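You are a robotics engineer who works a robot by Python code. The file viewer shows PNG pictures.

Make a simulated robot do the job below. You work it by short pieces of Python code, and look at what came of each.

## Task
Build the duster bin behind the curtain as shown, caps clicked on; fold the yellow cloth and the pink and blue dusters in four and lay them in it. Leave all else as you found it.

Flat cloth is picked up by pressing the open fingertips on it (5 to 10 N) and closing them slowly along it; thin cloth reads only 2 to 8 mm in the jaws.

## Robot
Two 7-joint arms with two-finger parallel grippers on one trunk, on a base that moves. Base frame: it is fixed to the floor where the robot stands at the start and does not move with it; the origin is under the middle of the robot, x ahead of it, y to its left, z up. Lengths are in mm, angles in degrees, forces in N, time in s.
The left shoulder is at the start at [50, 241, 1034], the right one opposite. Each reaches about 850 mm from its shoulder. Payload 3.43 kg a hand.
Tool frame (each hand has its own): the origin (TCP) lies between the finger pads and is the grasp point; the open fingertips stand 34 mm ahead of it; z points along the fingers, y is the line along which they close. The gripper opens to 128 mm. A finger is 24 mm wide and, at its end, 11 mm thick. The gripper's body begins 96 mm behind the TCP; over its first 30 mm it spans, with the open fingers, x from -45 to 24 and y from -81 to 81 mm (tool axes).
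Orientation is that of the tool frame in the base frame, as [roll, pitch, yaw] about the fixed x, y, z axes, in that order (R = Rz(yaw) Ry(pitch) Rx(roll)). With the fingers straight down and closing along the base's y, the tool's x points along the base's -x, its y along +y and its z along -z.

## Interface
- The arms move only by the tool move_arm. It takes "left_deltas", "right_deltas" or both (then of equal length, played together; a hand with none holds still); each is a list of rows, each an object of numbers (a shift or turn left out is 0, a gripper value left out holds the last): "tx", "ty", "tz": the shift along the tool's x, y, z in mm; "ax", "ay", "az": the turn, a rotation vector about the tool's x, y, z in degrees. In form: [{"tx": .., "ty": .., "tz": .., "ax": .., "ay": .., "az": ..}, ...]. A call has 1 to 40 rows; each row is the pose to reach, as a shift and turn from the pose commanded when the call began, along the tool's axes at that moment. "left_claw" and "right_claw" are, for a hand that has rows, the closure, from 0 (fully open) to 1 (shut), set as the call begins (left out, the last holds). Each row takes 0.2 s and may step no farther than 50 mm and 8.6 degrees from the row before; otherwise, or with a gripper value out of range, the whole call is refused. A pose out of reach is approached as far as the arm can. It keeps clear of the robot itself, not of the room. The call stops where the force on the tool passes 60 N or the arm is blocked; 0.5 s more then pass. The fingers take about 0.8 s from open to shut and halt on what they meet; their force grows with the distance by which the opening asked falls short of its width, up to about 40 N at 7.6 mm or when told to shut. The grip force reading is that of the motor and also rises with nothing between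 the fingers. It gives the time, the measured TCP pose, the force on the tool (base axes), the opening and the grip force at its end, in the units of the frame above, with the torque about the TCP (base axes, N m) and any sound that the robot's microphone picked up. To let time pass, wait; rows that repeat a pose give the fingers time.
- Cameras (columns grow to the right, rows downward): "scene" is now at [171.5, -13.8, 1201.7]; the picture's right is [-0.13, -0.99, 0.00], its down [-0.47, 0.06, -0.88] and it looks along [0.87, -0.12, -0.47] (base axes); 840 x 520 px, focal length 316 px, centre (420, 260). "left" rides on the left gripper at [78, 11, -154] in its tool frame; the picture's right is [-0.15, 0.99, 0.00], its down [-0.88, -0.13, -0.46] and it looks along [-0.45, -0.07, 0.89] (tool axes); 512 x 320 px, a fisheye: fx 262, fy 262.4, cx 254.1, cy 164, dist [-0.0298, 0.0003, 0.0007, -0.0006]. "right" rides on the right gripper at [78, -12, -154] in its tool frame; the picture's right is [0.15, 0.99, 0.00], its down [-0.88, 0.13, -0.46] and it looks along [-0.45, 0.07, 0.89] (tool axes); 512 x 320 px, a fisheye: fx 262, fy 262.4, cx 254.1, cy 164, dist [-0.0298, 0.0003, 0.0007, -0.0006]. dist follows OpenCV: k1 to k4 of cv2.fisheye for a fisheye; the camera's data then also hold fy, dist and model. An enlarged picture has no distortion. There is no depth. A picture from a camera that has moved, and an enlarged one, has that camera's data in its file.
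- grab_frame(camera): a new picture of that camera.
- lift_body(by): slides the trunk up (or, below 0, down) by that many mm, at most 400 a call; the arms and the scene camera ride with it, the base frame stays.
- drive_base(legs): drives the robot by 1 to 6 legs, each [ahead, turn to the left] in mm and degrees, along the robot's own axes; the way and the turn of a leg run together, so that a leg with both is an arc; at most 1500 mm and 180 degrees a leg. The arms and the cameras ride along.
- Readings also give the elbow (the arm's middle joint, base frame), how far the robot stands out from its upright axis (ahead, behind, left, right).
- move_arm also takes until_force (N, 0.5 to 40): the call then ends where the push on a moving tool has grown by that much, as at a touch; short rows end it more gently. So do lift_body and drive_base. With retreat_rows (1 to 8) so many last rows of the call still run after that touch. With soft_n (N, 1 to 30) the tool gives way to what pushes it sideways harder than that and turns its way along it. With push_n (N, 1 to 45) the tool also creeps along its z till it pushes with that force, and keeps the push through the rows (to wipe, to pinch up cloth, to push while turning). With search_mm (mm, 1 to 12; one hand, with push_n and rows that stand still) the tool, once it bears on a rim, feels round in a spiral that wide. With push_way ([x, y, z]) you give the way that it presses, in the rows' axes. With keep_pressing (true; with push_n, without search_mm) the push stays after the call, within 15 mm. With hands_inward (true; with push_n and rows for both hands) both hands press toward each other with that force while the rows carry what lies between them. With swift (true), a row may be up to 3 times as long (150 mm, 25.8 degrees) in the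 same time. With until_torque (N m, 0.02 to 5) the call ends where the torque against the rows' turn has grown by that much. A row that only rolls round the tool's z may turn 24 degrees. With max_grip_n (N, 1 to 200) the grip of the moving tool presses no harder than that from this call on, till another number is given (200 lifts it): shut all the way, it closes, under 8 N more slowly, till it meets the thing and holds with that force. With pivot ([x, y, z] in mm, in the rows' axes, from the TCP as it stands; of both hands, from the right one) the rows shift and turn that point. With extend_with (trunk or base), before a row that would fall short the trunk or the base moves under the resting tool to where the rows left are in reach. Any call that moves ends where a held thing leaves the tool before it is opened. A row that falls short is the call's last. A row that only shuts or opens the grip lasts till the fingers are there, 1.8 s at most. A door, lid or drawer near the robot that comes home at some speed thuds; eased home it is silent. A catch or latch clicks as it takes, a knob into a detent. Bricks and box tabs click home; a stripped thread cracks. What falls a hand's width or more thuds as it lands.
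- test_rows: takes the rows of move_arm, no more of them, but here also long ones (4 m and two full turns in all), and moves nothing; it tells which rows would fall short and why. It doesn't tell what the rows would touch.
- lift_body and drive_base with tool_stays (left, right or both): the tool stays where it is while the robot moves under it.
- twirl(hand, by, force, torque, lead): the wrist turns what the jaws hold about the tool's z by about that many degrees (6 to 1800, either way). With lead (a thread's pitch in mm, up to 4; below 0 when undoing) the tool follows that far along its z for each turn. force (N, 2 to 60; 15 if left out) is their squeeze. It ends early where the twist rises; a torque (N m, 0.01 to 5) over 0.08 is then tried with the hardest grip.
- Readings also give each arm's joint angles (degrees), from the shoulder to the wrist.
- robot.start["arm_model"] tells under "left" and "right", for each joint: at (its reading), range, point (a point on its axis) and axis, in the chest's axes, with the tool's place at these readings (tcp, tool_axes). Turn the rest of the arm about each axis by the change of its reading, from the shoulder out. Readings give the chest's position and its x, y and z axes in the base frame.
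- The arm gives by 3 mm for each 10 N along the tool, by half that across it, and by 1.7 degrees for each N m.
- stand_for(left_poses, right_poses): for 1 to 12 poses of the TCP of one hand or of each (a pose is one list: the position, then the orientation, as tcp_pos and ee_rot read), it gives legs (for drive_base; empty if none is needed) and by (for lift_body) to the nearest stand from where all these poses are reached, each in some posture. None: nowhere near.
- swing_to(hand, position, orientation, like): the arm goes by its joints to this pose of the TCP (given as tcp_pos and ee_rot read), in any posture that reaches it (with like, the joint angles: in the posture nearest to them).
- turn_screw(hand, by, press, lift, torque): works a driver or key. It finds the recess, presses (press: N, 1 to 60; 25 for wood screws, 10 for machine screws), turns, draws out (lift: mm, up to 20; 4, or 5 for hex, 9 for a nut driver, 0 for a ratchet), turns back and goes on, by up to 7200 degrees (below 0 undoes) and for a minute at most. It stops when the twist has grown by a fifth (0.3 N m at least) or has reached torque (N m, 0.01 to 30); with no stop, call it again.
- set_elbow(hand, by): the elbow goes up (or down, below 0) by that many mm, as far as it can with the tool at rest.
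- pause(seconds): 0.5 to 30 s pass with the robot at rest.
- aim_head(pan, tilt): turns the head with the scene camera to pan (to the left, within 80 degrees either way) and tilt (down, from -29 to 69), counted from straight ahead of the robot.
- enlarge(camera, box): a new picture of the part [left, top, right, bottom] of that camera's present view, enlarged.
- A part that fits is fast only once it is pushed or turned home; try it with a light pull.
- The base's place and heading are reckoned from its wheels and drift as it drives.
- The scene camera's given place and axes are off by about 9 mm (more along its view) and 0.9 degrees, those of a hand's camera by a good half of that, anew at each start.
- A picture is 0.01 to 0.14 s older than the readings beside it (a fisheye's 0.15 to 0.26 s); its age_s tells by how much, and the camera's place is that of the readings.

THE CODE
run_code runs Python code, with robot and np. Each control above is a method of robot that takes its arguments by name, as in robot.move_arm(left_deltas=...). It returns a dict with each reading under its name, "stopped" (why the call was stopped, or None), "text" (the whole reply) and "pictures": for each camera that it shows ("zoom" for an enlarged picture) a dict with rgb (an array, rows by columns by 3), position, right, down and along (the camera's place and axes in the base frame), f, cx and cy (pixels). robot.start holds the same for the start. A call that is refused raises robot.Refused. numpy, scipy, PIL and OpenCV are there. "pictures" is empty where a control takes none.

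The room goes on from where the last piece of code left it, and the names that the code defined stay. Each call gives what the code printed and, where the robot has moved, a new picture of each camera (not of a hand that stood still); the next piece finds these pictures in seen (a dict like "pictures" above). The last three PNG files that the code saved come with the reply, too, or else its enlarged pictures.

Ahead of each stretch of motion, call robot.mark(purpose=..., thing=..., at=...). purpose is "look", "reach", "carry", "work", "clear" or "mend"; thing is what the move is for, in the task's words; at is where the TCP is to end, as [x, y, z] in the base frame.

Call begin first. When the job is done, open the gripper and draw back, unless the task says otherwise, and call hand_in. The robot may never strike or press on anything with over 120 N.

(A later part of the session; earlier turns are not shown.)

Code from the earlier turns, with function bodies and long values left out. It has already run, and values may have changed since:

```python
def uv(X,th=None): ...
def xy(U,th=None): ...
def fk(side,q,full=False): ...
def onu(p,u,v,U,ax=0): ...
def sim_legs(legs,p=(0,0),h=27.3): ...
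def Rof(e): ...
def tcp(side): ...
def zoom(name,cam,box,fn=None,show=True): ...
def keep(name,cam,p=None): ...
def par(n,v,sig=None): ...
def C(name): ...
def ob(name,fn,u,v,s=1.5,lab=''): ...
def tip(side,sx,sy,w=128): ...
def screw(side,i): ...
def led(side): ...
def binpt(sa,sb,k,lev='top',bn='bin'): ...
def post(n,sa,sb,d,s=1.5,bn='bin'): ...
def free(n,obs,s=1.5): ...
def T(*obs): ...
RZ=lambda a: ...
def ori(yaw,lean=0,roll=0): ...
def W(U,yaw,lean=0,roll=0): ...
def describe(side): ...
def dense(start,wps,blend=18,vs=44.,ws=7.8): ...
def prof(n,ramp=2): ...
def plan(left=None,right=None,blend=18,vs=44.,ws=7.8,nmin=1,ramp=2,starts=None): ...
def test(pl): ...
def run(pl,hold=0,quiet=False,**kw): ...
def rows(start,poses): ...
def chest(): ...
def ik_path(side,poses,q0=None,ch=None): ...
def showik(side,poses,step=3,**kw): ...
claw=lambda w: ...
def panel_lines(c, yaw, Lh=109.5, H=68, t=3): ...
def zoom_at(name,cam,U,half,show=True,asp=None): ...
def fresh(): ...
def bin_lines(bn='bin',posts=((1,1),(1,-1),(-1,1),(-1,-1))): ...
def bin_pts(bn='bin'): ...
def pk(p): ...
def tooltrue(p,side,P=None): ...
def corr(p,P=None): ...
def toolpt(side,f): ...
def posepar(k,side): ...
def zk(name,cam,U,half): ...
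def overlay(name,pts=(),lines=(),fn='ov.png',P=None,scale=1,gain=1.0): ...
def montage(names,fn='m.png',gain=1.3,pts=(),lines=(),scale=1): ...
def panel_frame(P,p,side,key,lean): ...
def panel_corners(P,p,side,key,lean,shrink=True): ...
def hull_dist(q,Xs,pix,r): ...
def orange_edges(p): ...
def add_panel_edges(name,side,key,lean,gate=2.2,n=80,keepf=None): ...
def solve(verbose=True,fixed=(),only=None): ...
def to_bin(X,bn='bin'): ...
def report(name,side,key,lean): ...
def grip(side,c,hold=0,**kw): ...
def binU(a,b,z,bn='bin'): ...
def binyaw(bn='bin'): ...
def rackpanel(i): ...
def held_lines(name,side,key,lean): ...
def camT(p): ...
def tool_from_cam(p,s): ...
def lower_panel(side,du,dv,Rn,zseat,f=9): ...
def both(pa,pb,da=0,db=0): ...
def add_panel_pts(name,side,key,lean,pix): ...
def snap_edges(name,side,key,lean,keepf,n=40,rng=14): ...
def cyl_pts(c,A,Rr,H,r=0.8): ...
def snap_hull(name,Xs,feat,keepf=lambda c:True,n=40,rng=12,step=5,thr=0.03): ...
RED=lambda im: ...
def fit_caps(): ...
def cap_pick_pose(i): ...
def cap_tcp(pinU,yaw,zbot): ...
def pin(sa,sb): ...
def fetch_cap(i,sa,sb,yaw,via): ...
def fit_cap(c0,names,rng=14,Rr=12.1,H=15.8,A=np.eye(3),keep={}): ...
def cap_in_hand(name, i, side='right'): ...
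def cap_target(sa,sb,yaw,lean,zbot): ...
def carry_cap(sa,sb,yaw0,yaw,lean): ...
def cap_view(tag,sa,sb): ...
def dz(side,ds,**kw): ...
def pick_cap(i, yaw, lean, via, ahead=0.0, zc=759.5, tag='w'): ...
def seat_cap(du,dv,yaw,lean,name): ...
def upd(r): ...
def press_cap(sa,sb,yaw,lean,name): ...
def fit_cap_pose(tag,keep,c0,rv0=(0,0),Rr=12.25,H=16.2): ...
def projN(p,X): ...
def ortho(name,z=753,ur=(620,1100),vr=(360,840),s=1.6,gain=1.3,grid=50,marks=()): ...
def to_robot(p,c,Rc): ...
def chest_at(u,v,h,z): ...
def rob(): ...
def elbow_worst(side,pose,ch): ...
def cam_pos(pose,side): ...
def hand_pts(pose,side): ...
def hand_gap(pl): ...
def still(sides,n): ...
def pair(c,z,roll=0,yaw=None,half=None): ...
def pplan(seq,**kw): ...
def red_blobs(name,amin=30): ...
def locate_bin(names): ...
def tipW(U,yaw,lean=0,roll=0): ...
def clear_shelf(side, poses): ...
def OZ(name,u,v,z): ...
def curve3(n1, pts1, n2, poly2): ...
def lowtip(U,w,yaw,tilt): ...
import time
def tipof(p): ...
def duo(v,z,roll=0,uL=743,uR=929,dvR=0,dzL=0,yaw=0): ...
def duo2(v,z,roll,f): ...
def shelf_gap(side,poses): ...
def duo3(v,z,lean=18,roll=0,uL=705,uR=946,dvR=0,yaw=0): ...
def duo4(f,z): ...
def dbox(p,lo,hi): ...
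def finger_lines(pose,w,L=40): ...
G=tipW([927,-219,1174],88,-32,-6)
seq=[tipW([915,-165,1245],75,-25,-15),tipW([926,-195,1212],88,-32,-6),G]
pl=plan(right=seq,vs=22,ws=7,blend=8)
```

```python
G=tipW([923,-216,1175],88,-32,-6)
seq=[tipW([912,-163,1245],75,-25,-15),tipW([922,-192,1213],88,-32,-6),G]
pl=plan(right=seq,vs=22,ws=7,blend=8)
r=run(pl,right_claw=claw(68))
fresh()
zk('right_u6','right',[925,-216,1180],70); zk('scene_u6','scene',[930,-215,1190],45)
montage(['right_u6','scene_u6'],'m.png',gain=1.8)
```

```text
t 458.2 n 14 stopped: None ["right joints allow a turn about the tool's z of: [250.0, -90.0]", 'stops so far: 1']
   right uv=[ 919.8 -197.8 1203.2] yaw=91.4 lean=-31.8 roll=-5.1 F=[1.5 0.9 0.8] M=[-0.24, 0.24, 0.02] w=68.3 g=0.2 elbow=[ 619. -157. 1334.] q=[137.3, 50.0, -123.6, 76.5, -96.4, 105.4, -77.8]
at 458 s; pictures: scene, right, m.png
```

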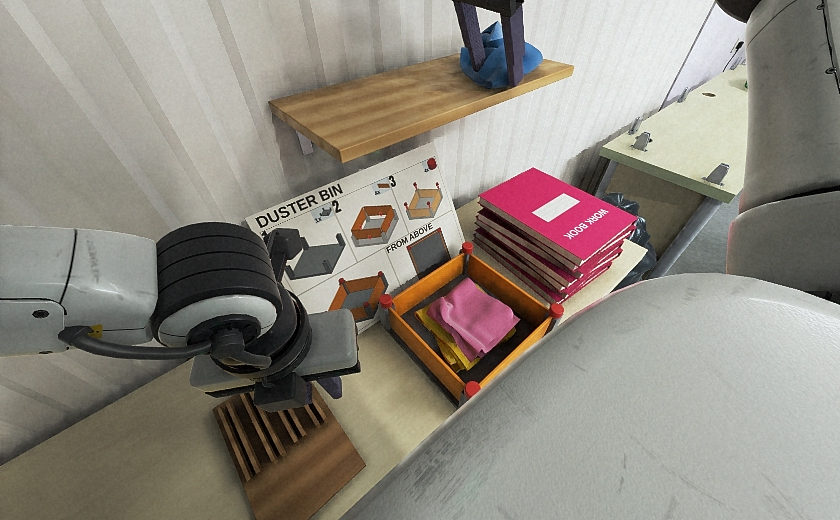

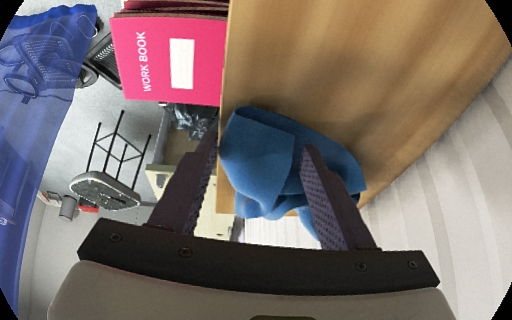

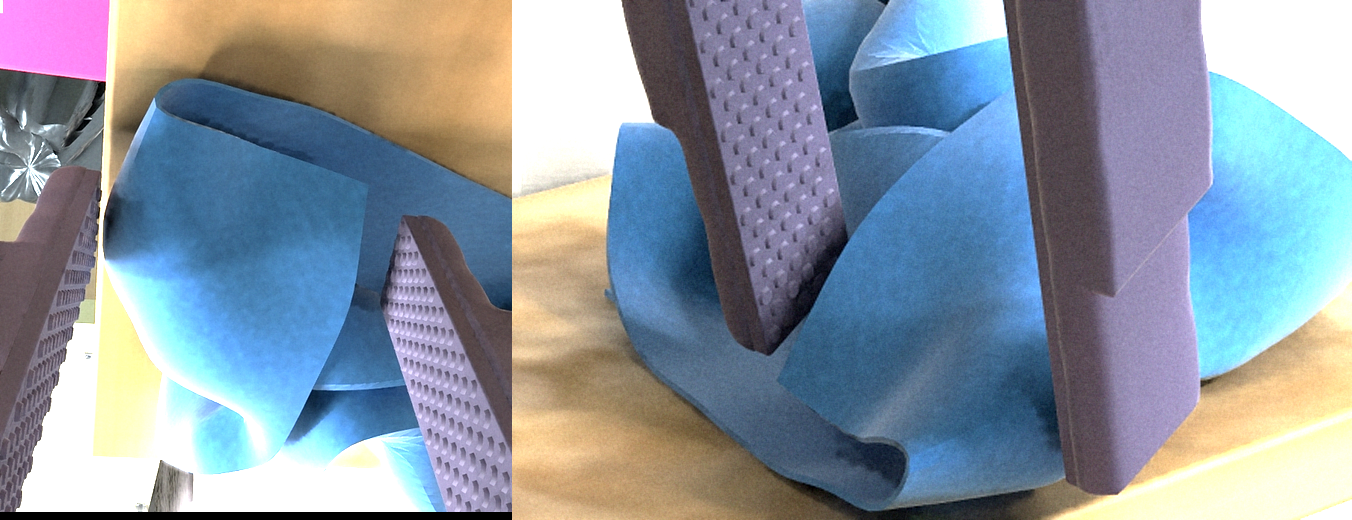

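```python
r=grip('right',1,hold=2,max_grip_n=30)
fresh()
zk('right_u7','right',[925,-216,1180],70); zk('scene_u7','scene',[930,-215,1190],45)
montage(['right_u7','scene_u7'],'m.png',gain=1.8)
```

```text
t 461.2 n 3 stopped: None ['left_mean force: [-0.83, 0.28, -2.28]', 'right_mean force: [1.78, 0.16, 1.09]', "right joints allow a turn about the tool's z of: [250.0, -90.0]", 'stops so far: 1']
   right uv=[ 919.8 -197.5 1203.7] yaw=91.3 lean=-31.8 roll=-5.1 F=[1.9 1.  1.5] M=[-0.24, 0.26, -0.01] w=3.6 g=35.2 elbow=[ 618.5 -156.2 1334. ] q=[137.3, 50.0, -123.6, 76.6, -96.4, 105.4, -77.8]
at 461 s; pictures: scene, right, m.png
```

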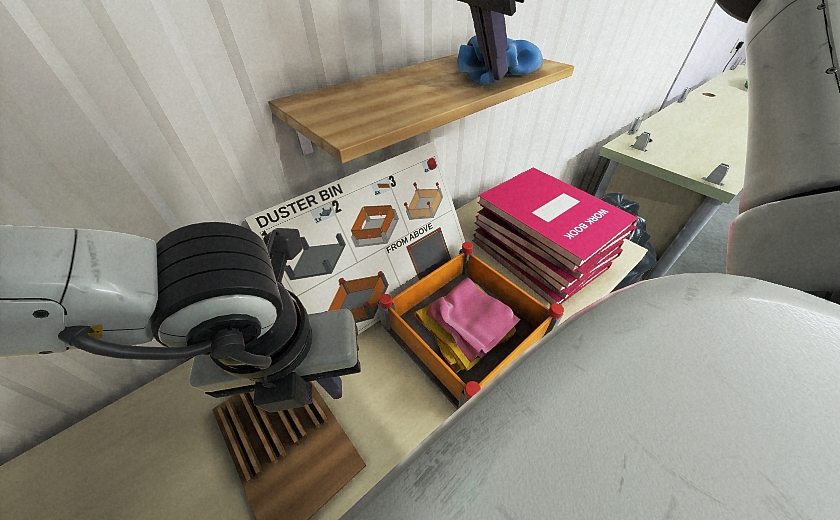

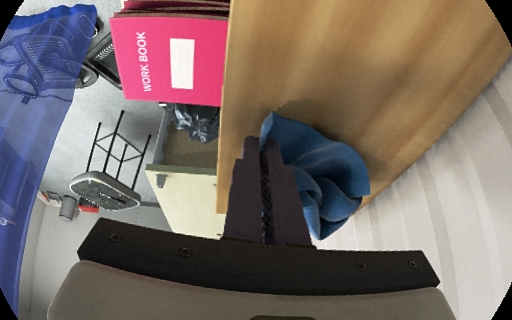

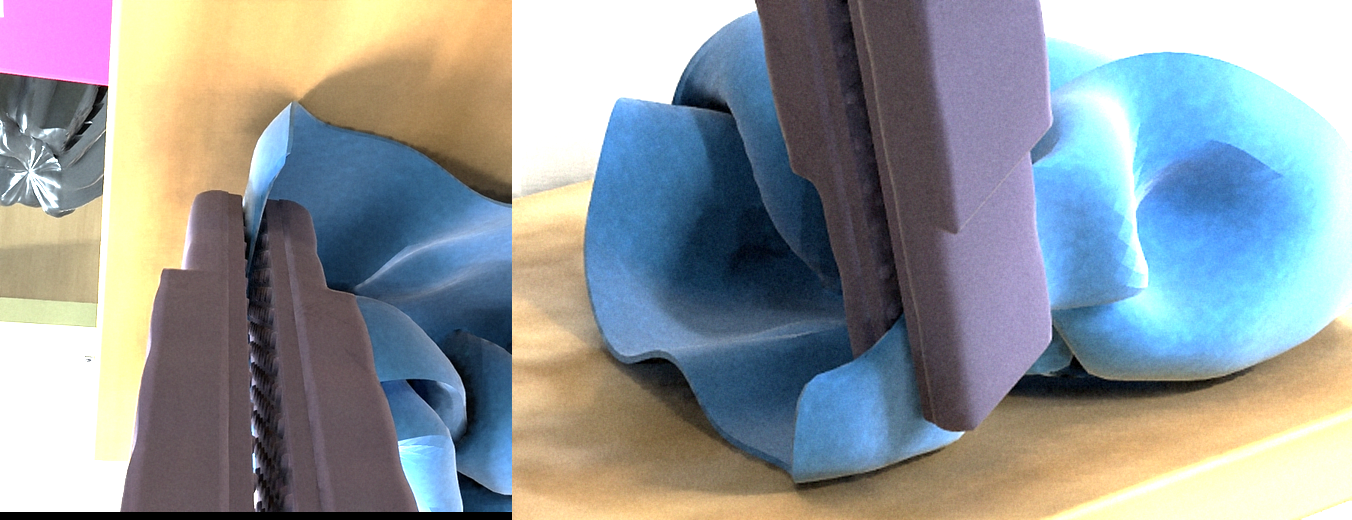

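```python
seq=[tipW([915,-205,1270],85,-25,-18),tipW([880,-150,1385],72,-5,-35),tipW([810,-30,1385],55,15,-20),tipW([765,75,1340],40,30,0)]
pl=plan(right=seq,vs=32,blend=18)
test(pl); o=showik('right',pl['right'],step=3)
```

```text
17 rows: every row is in reach
0 tcp [ 918. -197. 1214.] q [ 138.   50. -123.   76.  -96.  106.  -78.] elb [ 614. -158. 1337.] wr [ 893.  -75. 1415.] err 0.0
3 tcp [ 905. -189. 1295.] q [ 147.   51. -118.   73.  -94.  107.  -81.] elb [ 589. -160. 1355.] wr [ 843.  -88. 1499.] err 0.0
6 tcp [ 876. -157. 1377.] q [ 155.   51. -111.   71.  -88.  110.  -70.] elb [ 562. -159. 1372.] wr [ 771.  -87. 1577.] err 0.0
9 tcp [ 833.  -93. 1414.] q [ 161.   48. -110.   71.  -76.  114.  -47.] elb [ 545. -147. 1393.] wr [ 722.  -59. 1620.] err 0.0
12 tcp [ 788.  -13. 1407.] q [ 167.   48. -113.   78.  -56.  113.  -18.] elb [ 525. -146. 1401.] wr [ 691.  -28. 1622.] err 0.0
15 tcp [ 756.   56. 1374.] q [ 169.   55. -112.   93.  -44.  101.    5.] elb [ 511. -171. 1375.] wr [ 665.  -14. 1580.] err 0.0
16 tcp [ 752.   64. 1369.] q [ 169.   56. -111.   95.  -43.  100.    8.] elb [ 510. -174. 1371.] wr [ 662.  -12. 1574.] err 0.0
at 461 s; pictures: scene
```

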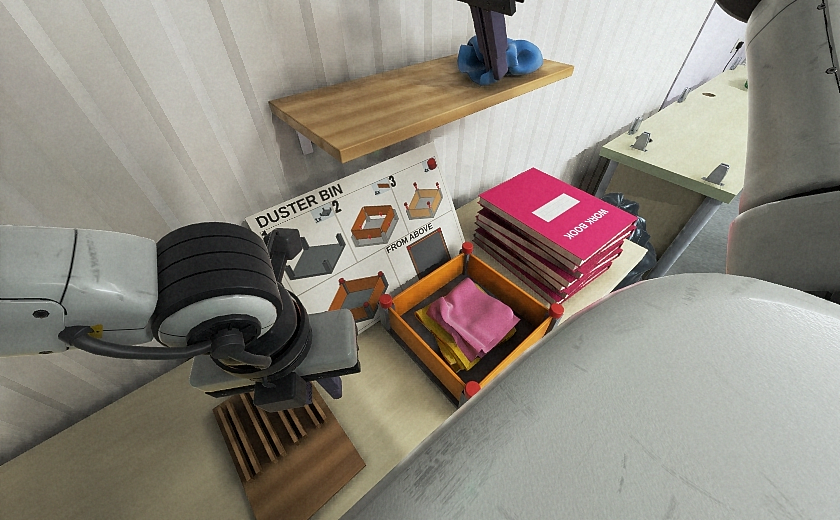

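```python
robot.mark(purpose='carry',thing='blue duster',at=[float(x) for x in seq[-1][0]])
r=run(pl)
time.sleep(2.5)
fresh()
montage(['cur_scene','cur_right','cur_left'],'m.png',gain=1.3)
```

```text
t 464.9 n 17 stopped: None ["right joints allow a turn about the tool's z of: [160.0, -190.0]", 'stops so far: 1']
   right uv=[ 752.1   64.7 1368.7] yaw=40.2 lean=29.9 roll=-0.2 F=[ 0.6 -1.1  3.2] M=[-0.05, 0.21, 0.25] w=3.6 g=34.7 elbow=[ 536.3 -178.3 1358. ] q=[158.5, 56.9, -96.9, 95.2, -47.2, 103.9, 12.3]
at 468 s; pictures: scene, right, m.png
```

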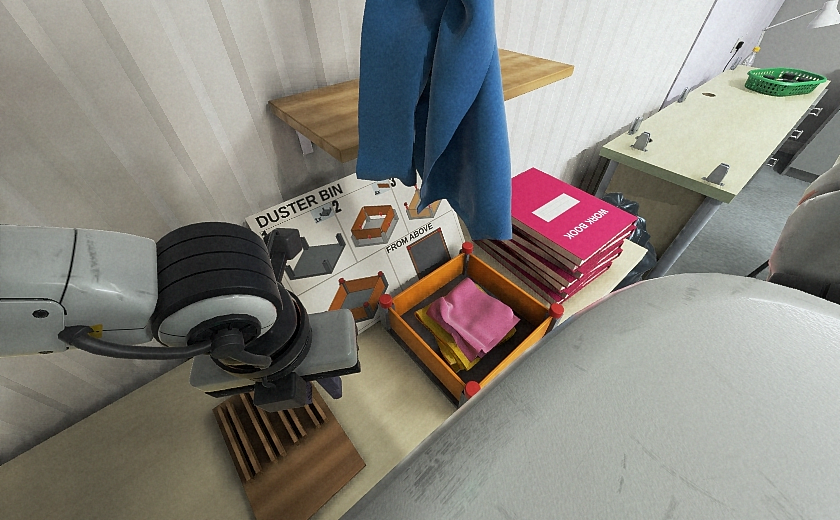

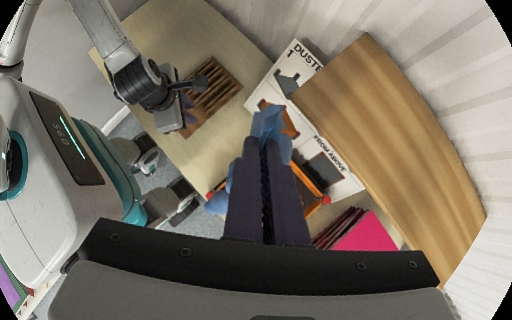

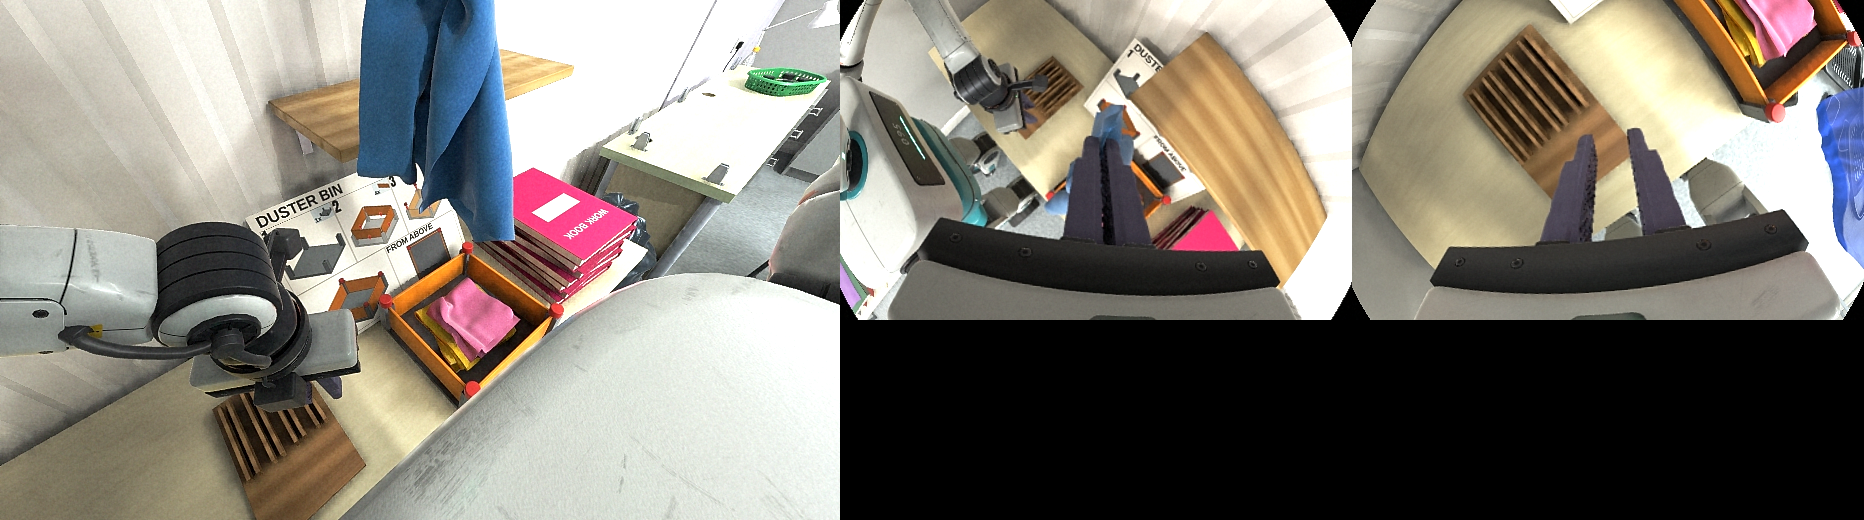

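```python
zoom('scene_v0','scene',[240,0,640,248],show=False); zoom('right_v0','right',[190,85,320,235],show=False)
montage(['scene_v0','right_v0'],'m0.png',gain=1.8)
robot.mark(purpose='carry',thing='blue duster',at=[float(x) for x in xy(np.array([930,510,1320.]))])
r=upd(robot.drive_base(legs=[[0,54]])); print(r['stopped'],rob())
r=upd(robot.aim_head(pan=-22,tilt=44))
print(describe('right')); print(describe('left'))
fresh(); zoom('scene_v1','scene',[380,0,780,248],show=False); montage(['scene_v1','cur_right'],'m.png',gain=1.8)
```

```text
None (np.float64(419.98435239722534), np.float64(313.15514324609643), np.float64(54.67))
right uv=[ 813.7  442.4 1368.5] yaw=95.1 lean=29.9 roll=-0.1 F=[ 1.6 -0.2  1.2] M=[-0.06, 0.08, 0.18] w=3.6 g=35.0 elbow=[ 889.3  126.9 1357. ] q=[158.5, 57.0, -96.9, 95.2, -47.2, 104.0, 12.3]
left uv=[654.5 560.3 959.9] yaw=25.3 lean=9.8 roll=0.1 F=[-0.5 -0.8 -2.1] M=[0.07, -0.2, 0.11] w=25.7 g=0.2 elbow=[ 415.8  703.1 1346. ] q=[122.7, 1.3, -115.5, 113.3, -76.2, 54.5, 74.1]
at 474 s; pictures: scene, right, left, m0.png, m.png
```

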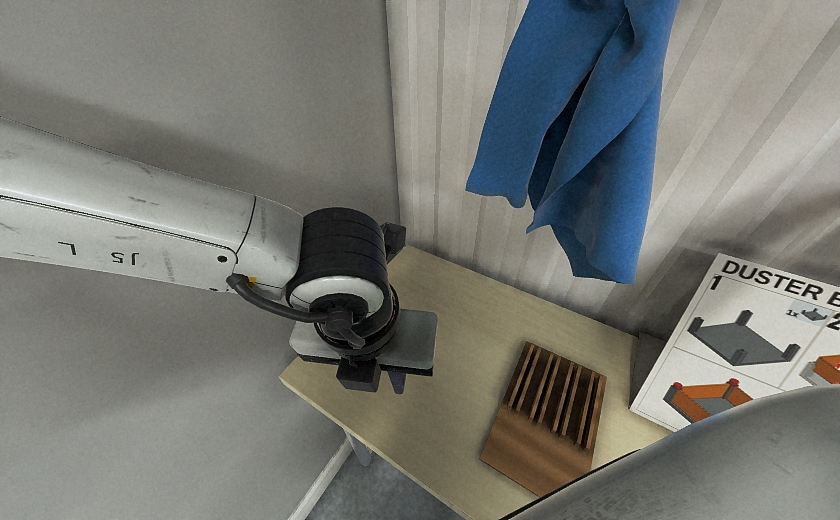

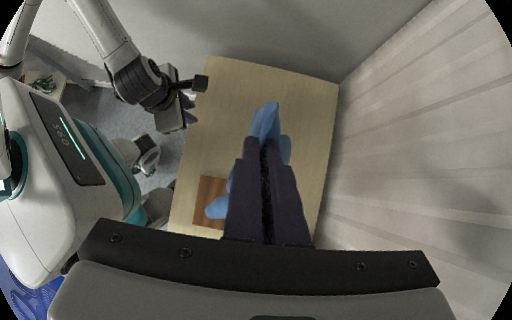

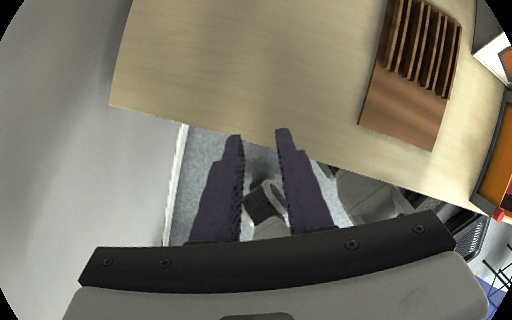

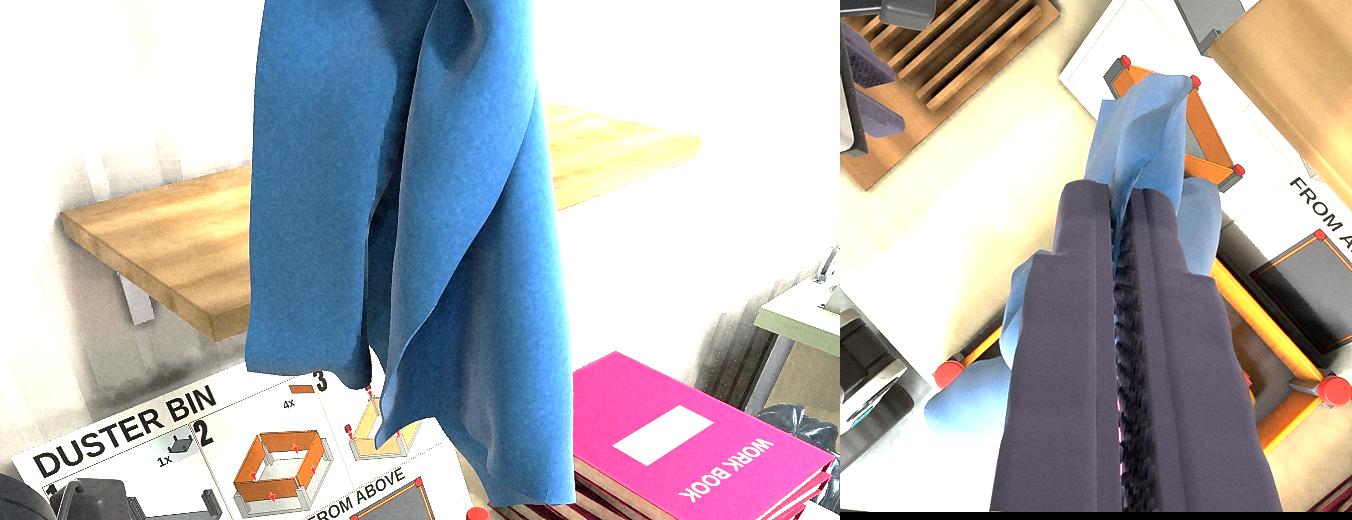

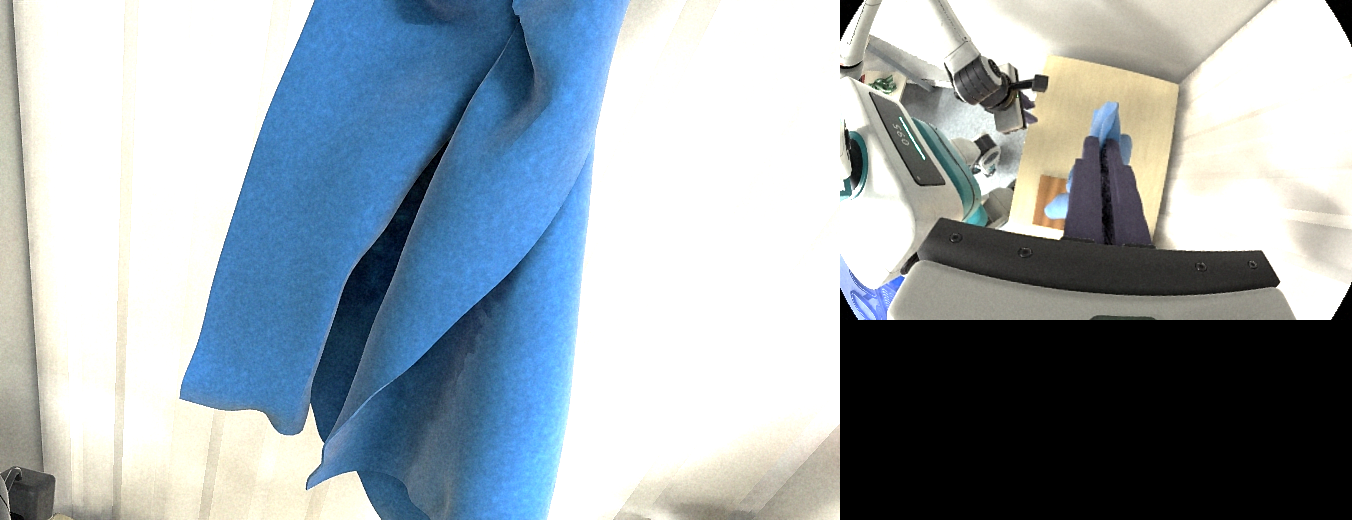

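```python
zoom('right_v1','right',[215,80,315,180],show=False); zoom('scene_v2','scene',[440,130,600,230],show=False)
montage(['scene_v2','right_v1'],'m.png',gain=1.6)
print(tipof(tcp('right')))
print([onu(C('scene_v1'),180,398,U).round() for U in(780,800,820,840)])
```

```text
[ 812.3  459.3 1339. ]
[array([ 780.,  530., 1171.]), array([ 800.,  539., 1158.]), array([ 820.,  547., 1144.]), array([ 840.,  556., 1131.])]
at 475 s; pictures: m.png
```

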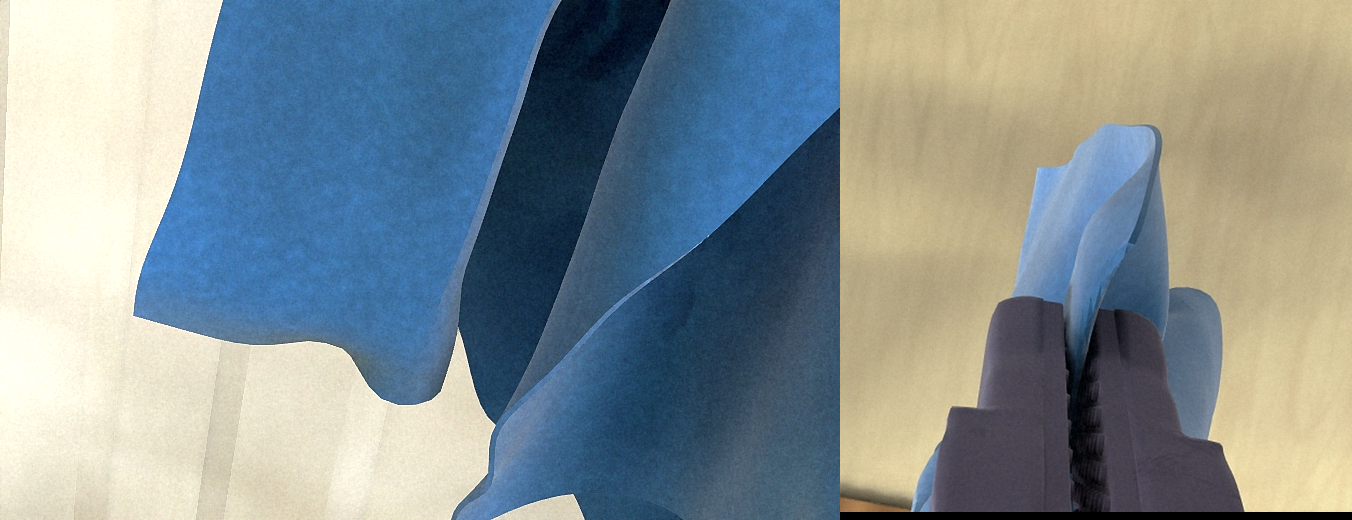

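```python
K,e=T(('scene_v2',134,315),('right_v1',197,167)); print(K,e)
t0=tipof(tcp('right')); rel=K-t0; print(rel, np.linalg.norm(rel))
rot=lambda a,x: np.array([np.cos(np.radians(a))*x[0]-np.sin(np.radians(a))*x[1],np.sin(np.radians(a))*x[0]+np.cos(np.radians(a))*x[1],x[2]])
tgt=np.array([935,480,1275.]); print(tgt+rot(68,rel))
pr=plan(right=[tipW(tgt,163,18,0)],vs=14,ws=5)
pll=plan(left=[W([695,545,1010],15,35,0),W([750,508,1065],0,60,0)],vs=24,ws=6)
pl=both(pll,pr,da=3)
test(pl); print(min(hand_gap(pl)),max(elbow_worst('left',p,chest())[1] for p in pl['left']),shelf_gap('right',pl['right']))
o=showik('right',pl['right'],step=30); print(max(uv(a)[0]+r_ for p in pl['right'] for a,r_ in zip(*hand_pts(p,'right'))))
```

```text
[ 803.1  541.6 1154.4] [1.0, 1.0]
[  -9.2   82.2 -184.6] 202.30748114041762
[ 855.3  502.3 1090.4]
16 rows: every row is in reach
181 769 (122, array([ 856.,  229., 1413.]))
0 tcp [ 817.  443. 1367.] q [158.  57. -97.  95. -47. 104.  10.] elb [ 891.  128. 1356.] wr [ 830.  327. 1572.] err 0.0
15 tcp [ 945.  477. 1307.] q [ 153.   34. -146.   54.  -26.  114.  -98.] elb [ 856.  229. 1413.] wr [1015.  455. 1532.] err 0.3
1076.7888937764246
at 475 s; pictures: scene
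```

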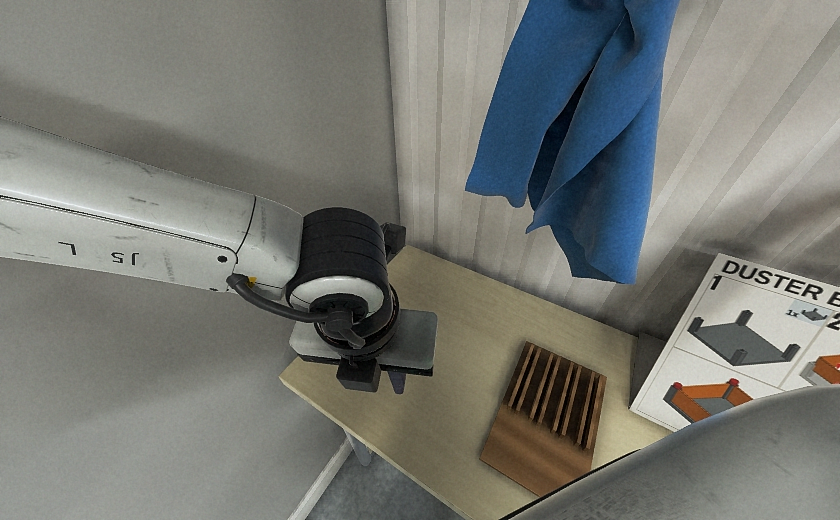

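```python
pr=plan(right=[tipW([925,480,1275],160,16,0)],vs=14,ws=5)
pll=plan(left=[W([695,545,1010],15,35,0),W([748,508,1065],0,60,0)],vs=24,ws=6)
pl=both(pll,pr,da=3)
print(max(elbow_worst('left',p,chest())[1] for p in pl['left']))
robot.mark(purpose='work',thing='blue duster',at=[float(x) for x in pl['right'][-1][0]])
r=run(pl,left_claw=claw(38))
time.sleep(2.7)
fresh()
zk('scene_v3','scene',[880,490,1140],130); zk('left_v3','left',[860,500,1090],60); zk('right_v3','right',[860,500,1120],60)
montage(['scene_v3','left_v3','right_v3'],'m.png',gain=1.6)
```

```text
769
t 478.7 n 16 stopped: None ["left joints allow a turn about the tool's z of: [310.0, -140.0]", "right joints allow a turn about the tool's z of: [260.0, -80.0]", 'stops so far: 1']
   left uv=[ 747.8  507.6 1065.2] yaw=0.2 lean=59.9 roll=0.2 F=[-0.8 -2.8  0.7] M=[0.23, 0.02, 0.24] w=38.0 g=0.0 elbow=[ 399.8  716.2 1345. ] q=[122.2, 5.1, -111.9, 130.6, -150.7, 50.6, 110.3]
   right uv=[ 933.9  476.3 1307.7] yaw=159.9 lean=15.8 roll=-0.0 F=[-0.9 -0.4  3. ] M=[-0.07, -0.39, 0.16] w=3.6 g=34.4 elbow=[ 873.7  216.  1396. ] q=[150.4, 39.3, -130.2, 59.7, -36.7, 115.1, -85.7]
at 480 s; pictures: scene, right, left, m.png
```

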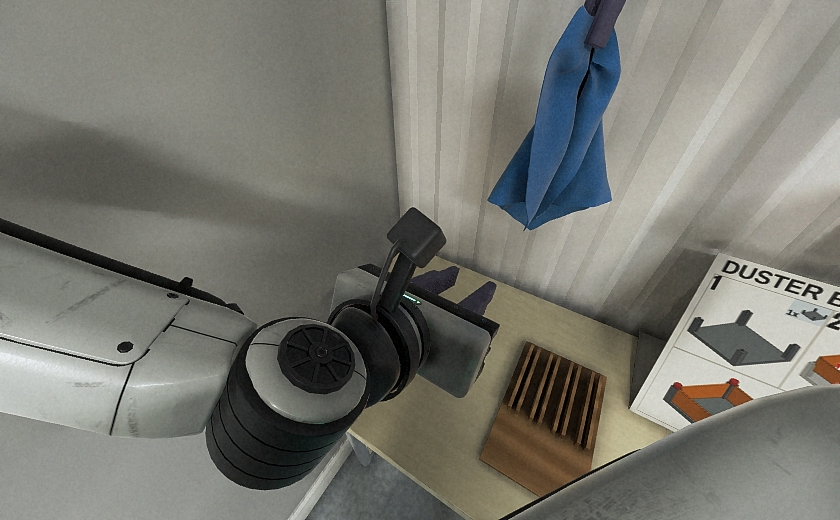

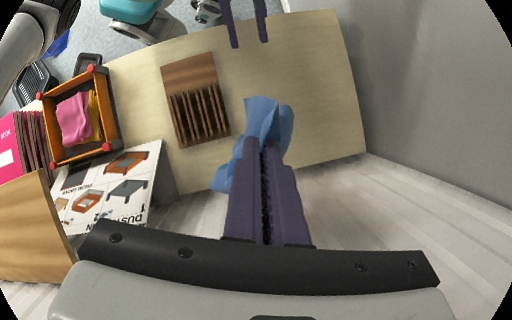

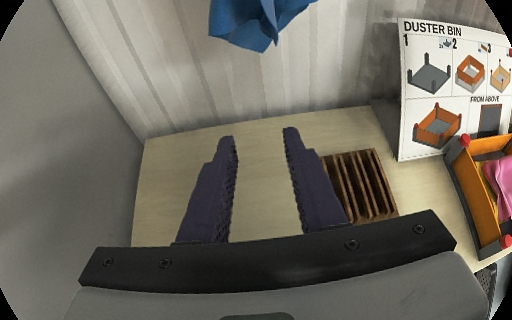

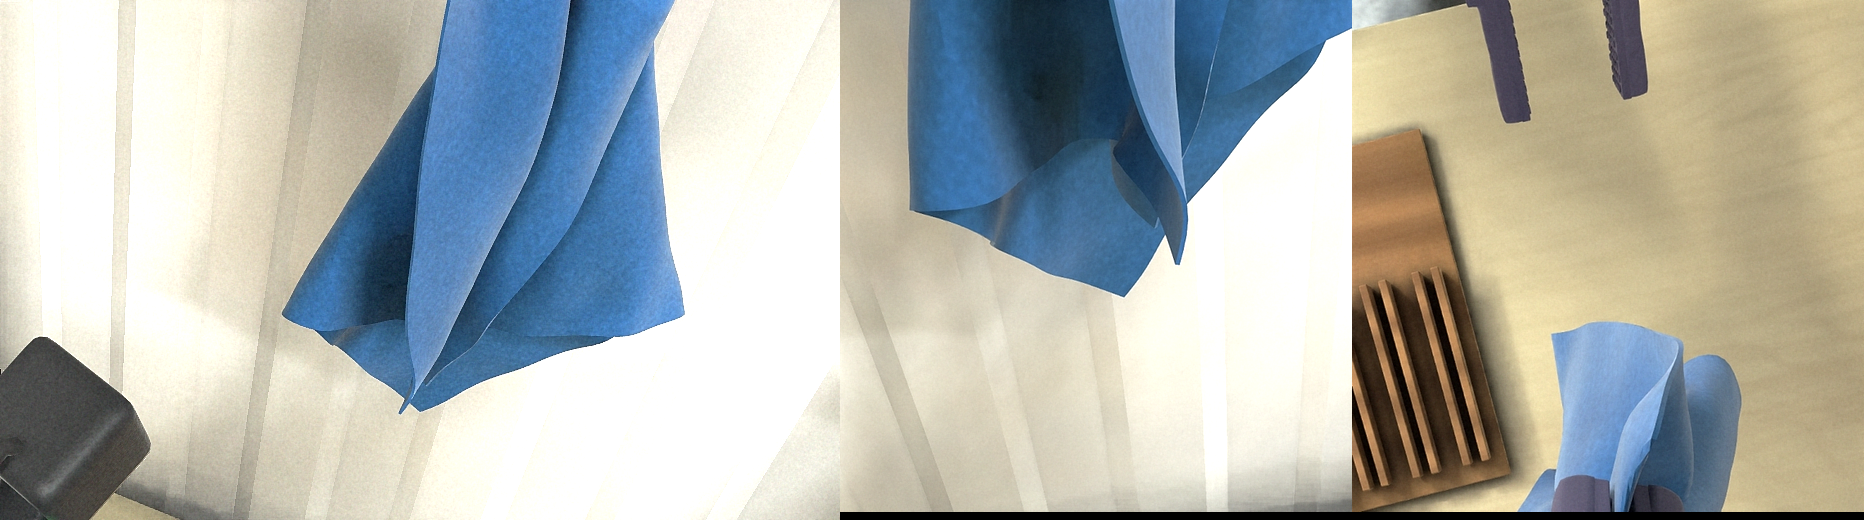

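```python
print('corner',T(('scene_v3',401,413),('left_v3',338,264),('right_v3',200,333)))
hem=[(338,264),(345,220),(339,190),(320,150),(302,110),(286,65),(273,0)]
for x in curve3('scene_v3',[(409,385),(406,340),(408,290),(414,230),(420,160)],'left_v3',hem): print('hem',x)
print('lowest',T(('scene_v3',420,411),('left_v3',285,296)))
time.sleep(1.5)
zk('scene_v4','scene',[880,490,1140],130); zk('left_v4','left',[860,500,1090],60); zk('right_v4','right',[860,500,1120],60)
montage(['scene_v4','left_v4','right_v4'],'m.png',gain=1.6)
```

```text
corner (array([ 869.7,  479.7, 1078.3]), [0.9, 1.2, 2.0])
hem (array([ 864.9,  479.6, 1096. ]), np.float64(0.1))
hem (array([ 868. ,  485.7, 1113. ]), np.float64(0.3))
hem (array([ 869.4,  489.9, 1133. ]), np.float64(0.1))
hem (array([ 927.8,  506.1, 1125.9]), np.float64(89.3))
hem (array([1064.4,  542.3, 1093.4]), np.float64(185.0))
lowest (array([986.7, 493.1, 995.8]), [0.1, 0.1])
at 480 s; pictures: m.png
```

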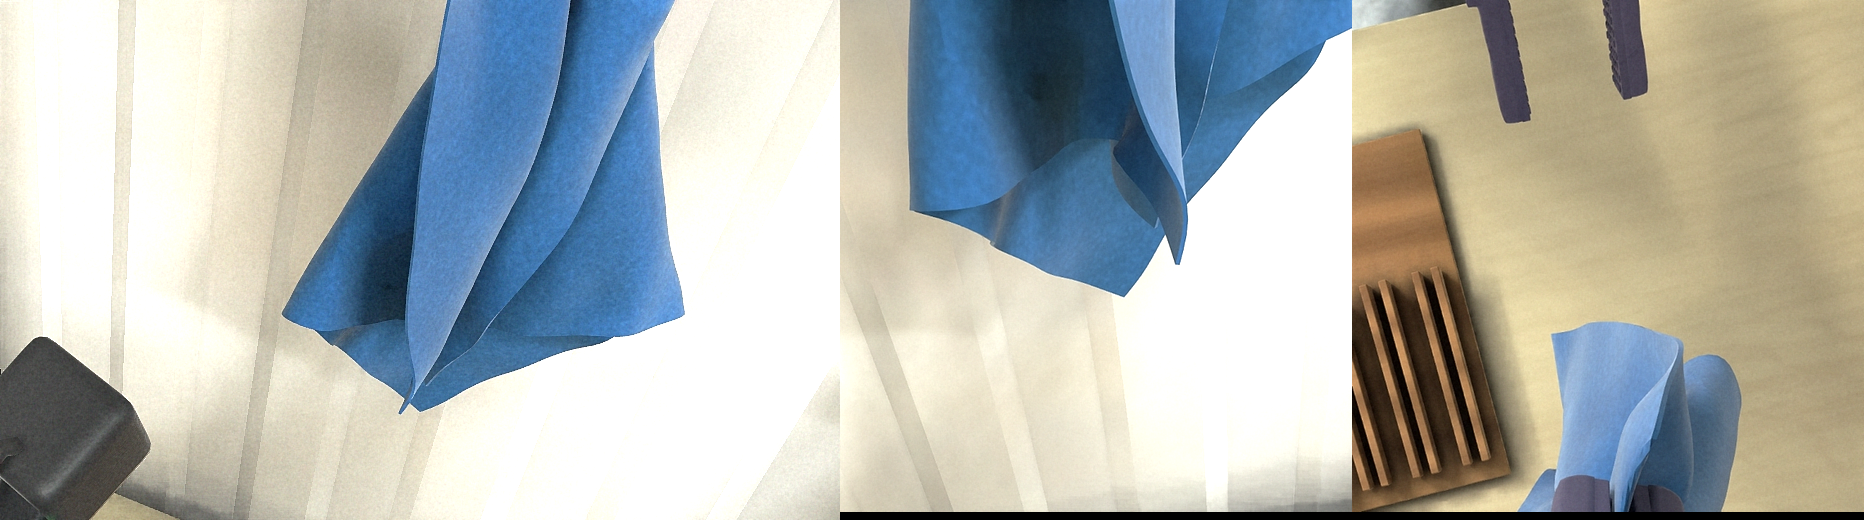

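```python
seq=[tipW([842,489,1108],-6,69,0),tipW([887,483,1103],-8,70,0)]
pl=plan(left=seq,vs=20,ws=5,blend=7)
t=test(pl); ew=[elbow_worst('left',p,chest())[1] for p in pl['left']]; print(ew,min(hand_gap(both(pl,{'right':[tcp('right')]}))))
assert max(ew)<779 and 'every row' in t['text']
robot.mark(purpose='reach',thing='blue duster',at=[float(x) for x in seq[-1][0]])
r=run(pl,left_claw=claw(36))
fresh()
zk('left_v5','left',[878,484,1106],70); zk('right_v5','right',[878,484,1106],45)
montage(['left_v5','right_v5','cur_scene'],'m1.png',gain=1.6)
```

```text
9 rows: every row is in reach
[768, 767, 765, 762, 760, 756, 750, 746, 743] 129
t 482.0 n 9 stopped: None ["left joints allow a turn about the tool's z of: [290.0, -150.0]", 'stops so far: 1']
   left uv=[ 855.5  487.4 1114.6] yaw=-8.3 lean=69.9 roll=-0.2 F=[ 0.8 -4.8  1.5] M=[0.34, 0.44, 0.47] w=34.6 g=0.1 elbow=[ 434.7  716.6 1302. ] q=[113.1, 0.0, -106.2, 109.5, -157.6, 37.1, 100.4]
at 482 s; pictures: scene, left, m1.png
```

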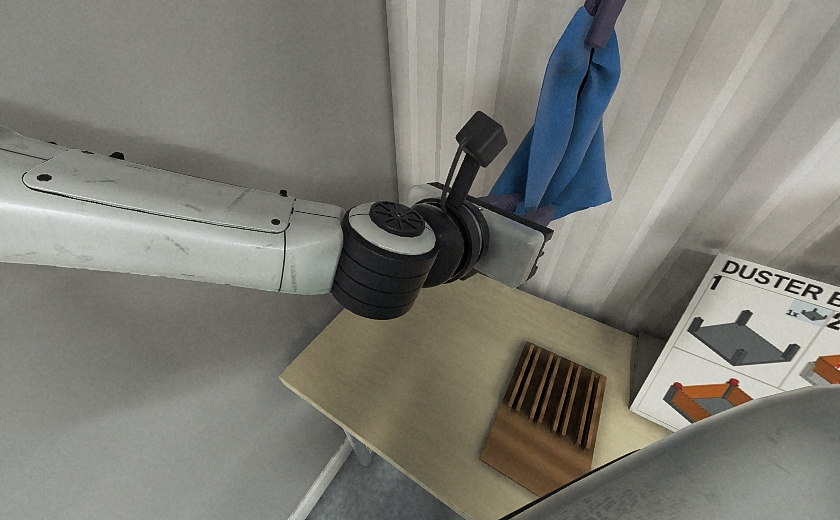

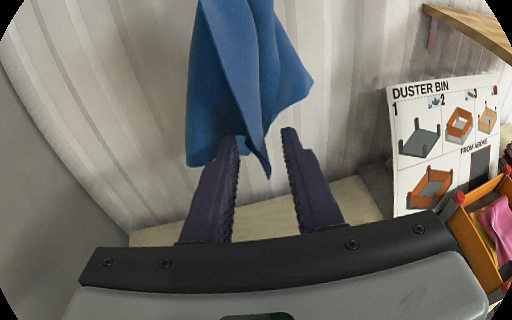

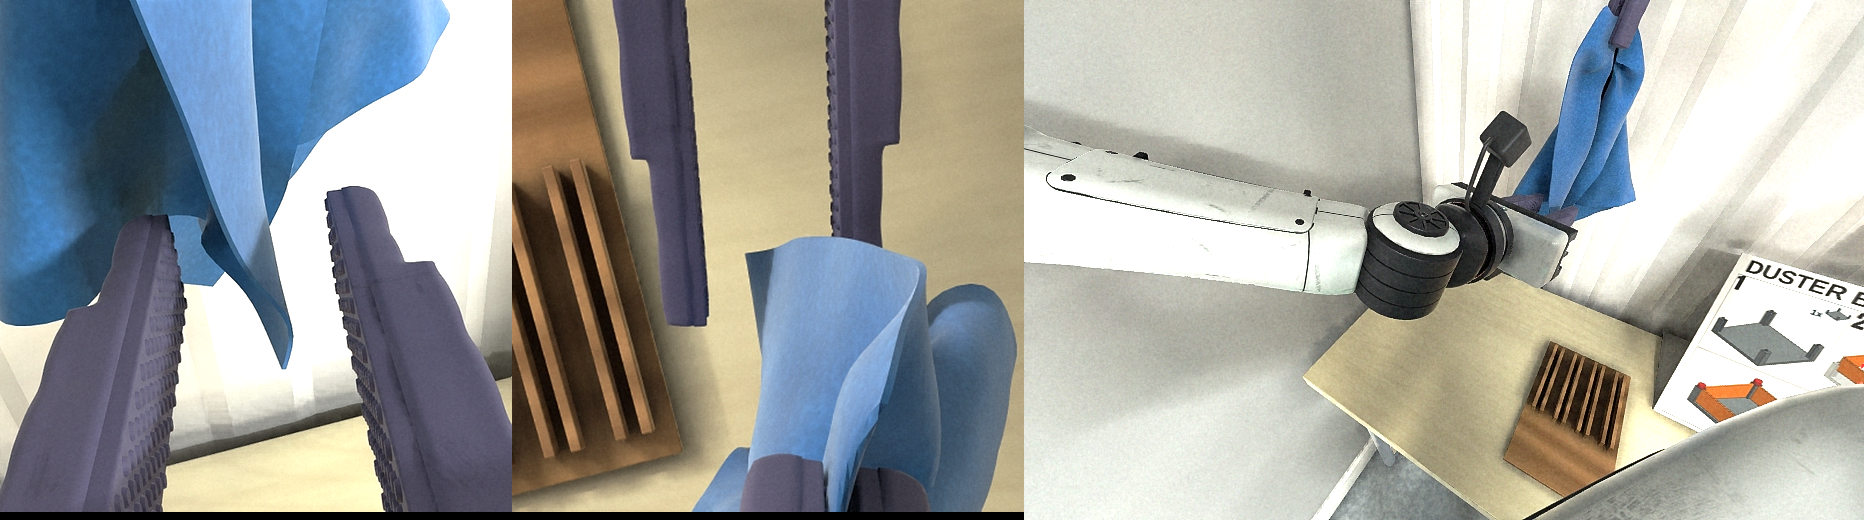

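```python
r=grip('left',1,max_grip_n=30)
for ll in (8,14):
    pl=plan(left=[tipW([800,510,1085],-5,40,0),tipW([745,560,1100],0,ll,0)],right=[tipW([930,515,1205],125,16,0),tipW([921,560,1100],90,18,0)],vs=22,ws=6,blend=18)
    test(pl); print(hand_gap(pl)); print([round(np.linalg.norm(tipof(a)-tipof(b))) for a,b in zip(pl['left'],pl['right'])])
    print(max(elbow_worst('left',p,chest())[1] for p in pl['left']),shelf_gap('right',pl['right']))
```

```text
t 483.6 n 1 stopped: None ['left_mean force: [-1.33, -4.58, 1.39]', 'right_mean force: [-0.1, 0.21, 1.4]', "left joints allow a turn about the tool's z of: [290.0, -150.0]", 'stops so far: 1']
   left uv=[ 855.5  487.4 1114.4] yaw=-8.3 lean=69.9 roll=-0.2 F=[ 0.8 -4.5  1.3] M=[0.3, 0.41, 0.45] w=2.0 g=40.1 elbow=[ 435.2  715.7 1302. ] q=[113.1, 0.0, -106.2, 109.5, -157.6, 37.1, 100.4]
14 rows: every row is in reach
[127, 124, 121, 120, 119, 120, 118, 102, 82, 65, 52, 43, 39, 38]
[175, 172, 170, 170, 171, 173, 174, 170, 167, 165, 166, 170, 174, 176]
748 (163, array([ 886.,  179., 1379.]))
14 rows: every row is in reach
[127, 124, 120, 117, 116, 116, 114, 108, 91, 76, 65, 58, 56, 56]
[175, 172, 168, 167, 167, 168, 169, 167, 164, 162, 164, 169, 173, 176]
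748 (163, array([ 886.,  179., 1379.]))
at 484 s; pictures: scene, left
```

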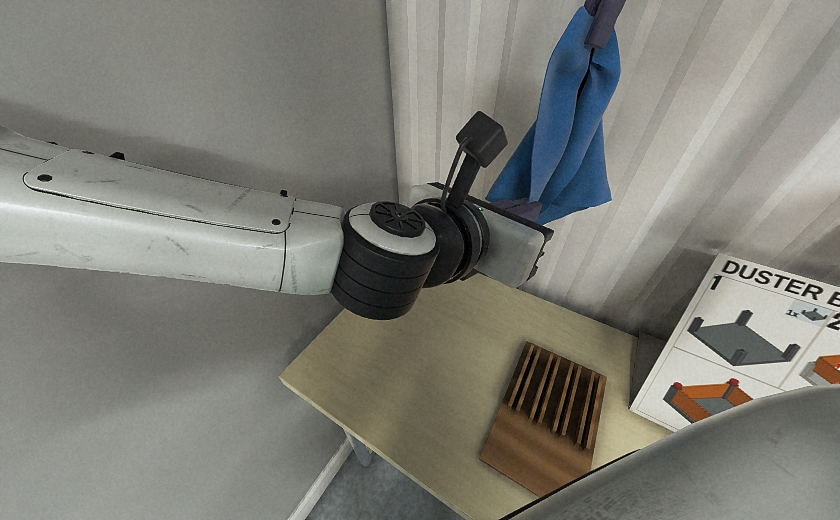

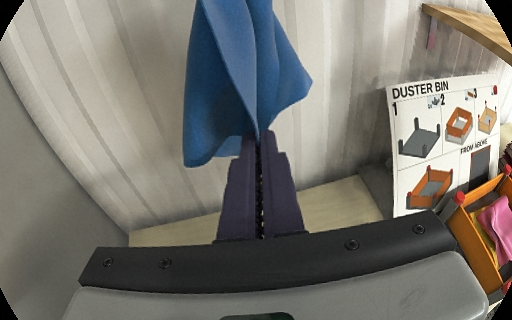

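```python
pl=plan(left=[tipW([800,540,1085],-5,40,0),tipW([735,640,1080],0,8,0)],right=[tipW([925,545,1200],125,16,0),tipW([911,640,1080],90,20,0)],vs=22,ws=6,blend=18)
dd=[round(np.linalg.norm(tipof(a)-tipof(b))) for a,b in zip(pl['left'],pl['right'])]; ew=max(elbow_worst('left',p,chest())[1] for p in pl['left'])
print(dd,min(hand_gap(pl)),ew); assert max(dd)<=178 and ew<776
robot.mark(purpose='work',thing='blue duster',at=[float(x) for x in pl['right'][-1][0]])
r=run(pl)
time.sleep(2.5)
fresh()
zk('scene_v6','scene',[825,640,970],170); zoom('left_v6','left',[170,0,320,150],show=False); zoom('right_v6','right',[60,50,330,240],show=False)
montage(['scene_v6','left_v6','right_v6'],'m1.png',gain=1.6)
```

```text
[174, 171, 166, 164, 163, 163, 163, 161, 159, 159, 160, 163, 169, 173, 176] 41 756
t 487.2 n 15 stopped: None ["left joints allow a turn about the tool's z of: [190.0, -190.0]", "right joints allow a turn about the tool's z of: [180.0, -180.0]", 'stops so far: 1']
   left uv=[ 730.6  639.1 1113.6] yaw=-0.3 lean=8.2 roll=0.2 F=[ 1.1 -1.2  0.1] M=[0.06, -0.2, 0.08] w=2.0 g=40.4 elbow=[ 401.9  686.7 1378. ] q=[129.6, 1.7, -111.7, 79.6, -48.9, 73.6, 12.2]
   right uv=[ 910.3  628.2 1112.2] yaw=90.3 lean=19.9 roll=0.5 F=[-0.9  1.2  1.9] M=[-0.38, 0.15, 0.15] w=3.6 g=35.0 elbow=[ 913.7  247.4 1340. ] q=[132.8, 42.8, -124.5, 92.0, -60.8, 67.1, 3.3]
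at 488 s; pictures: scene, right, left, m1.png
```

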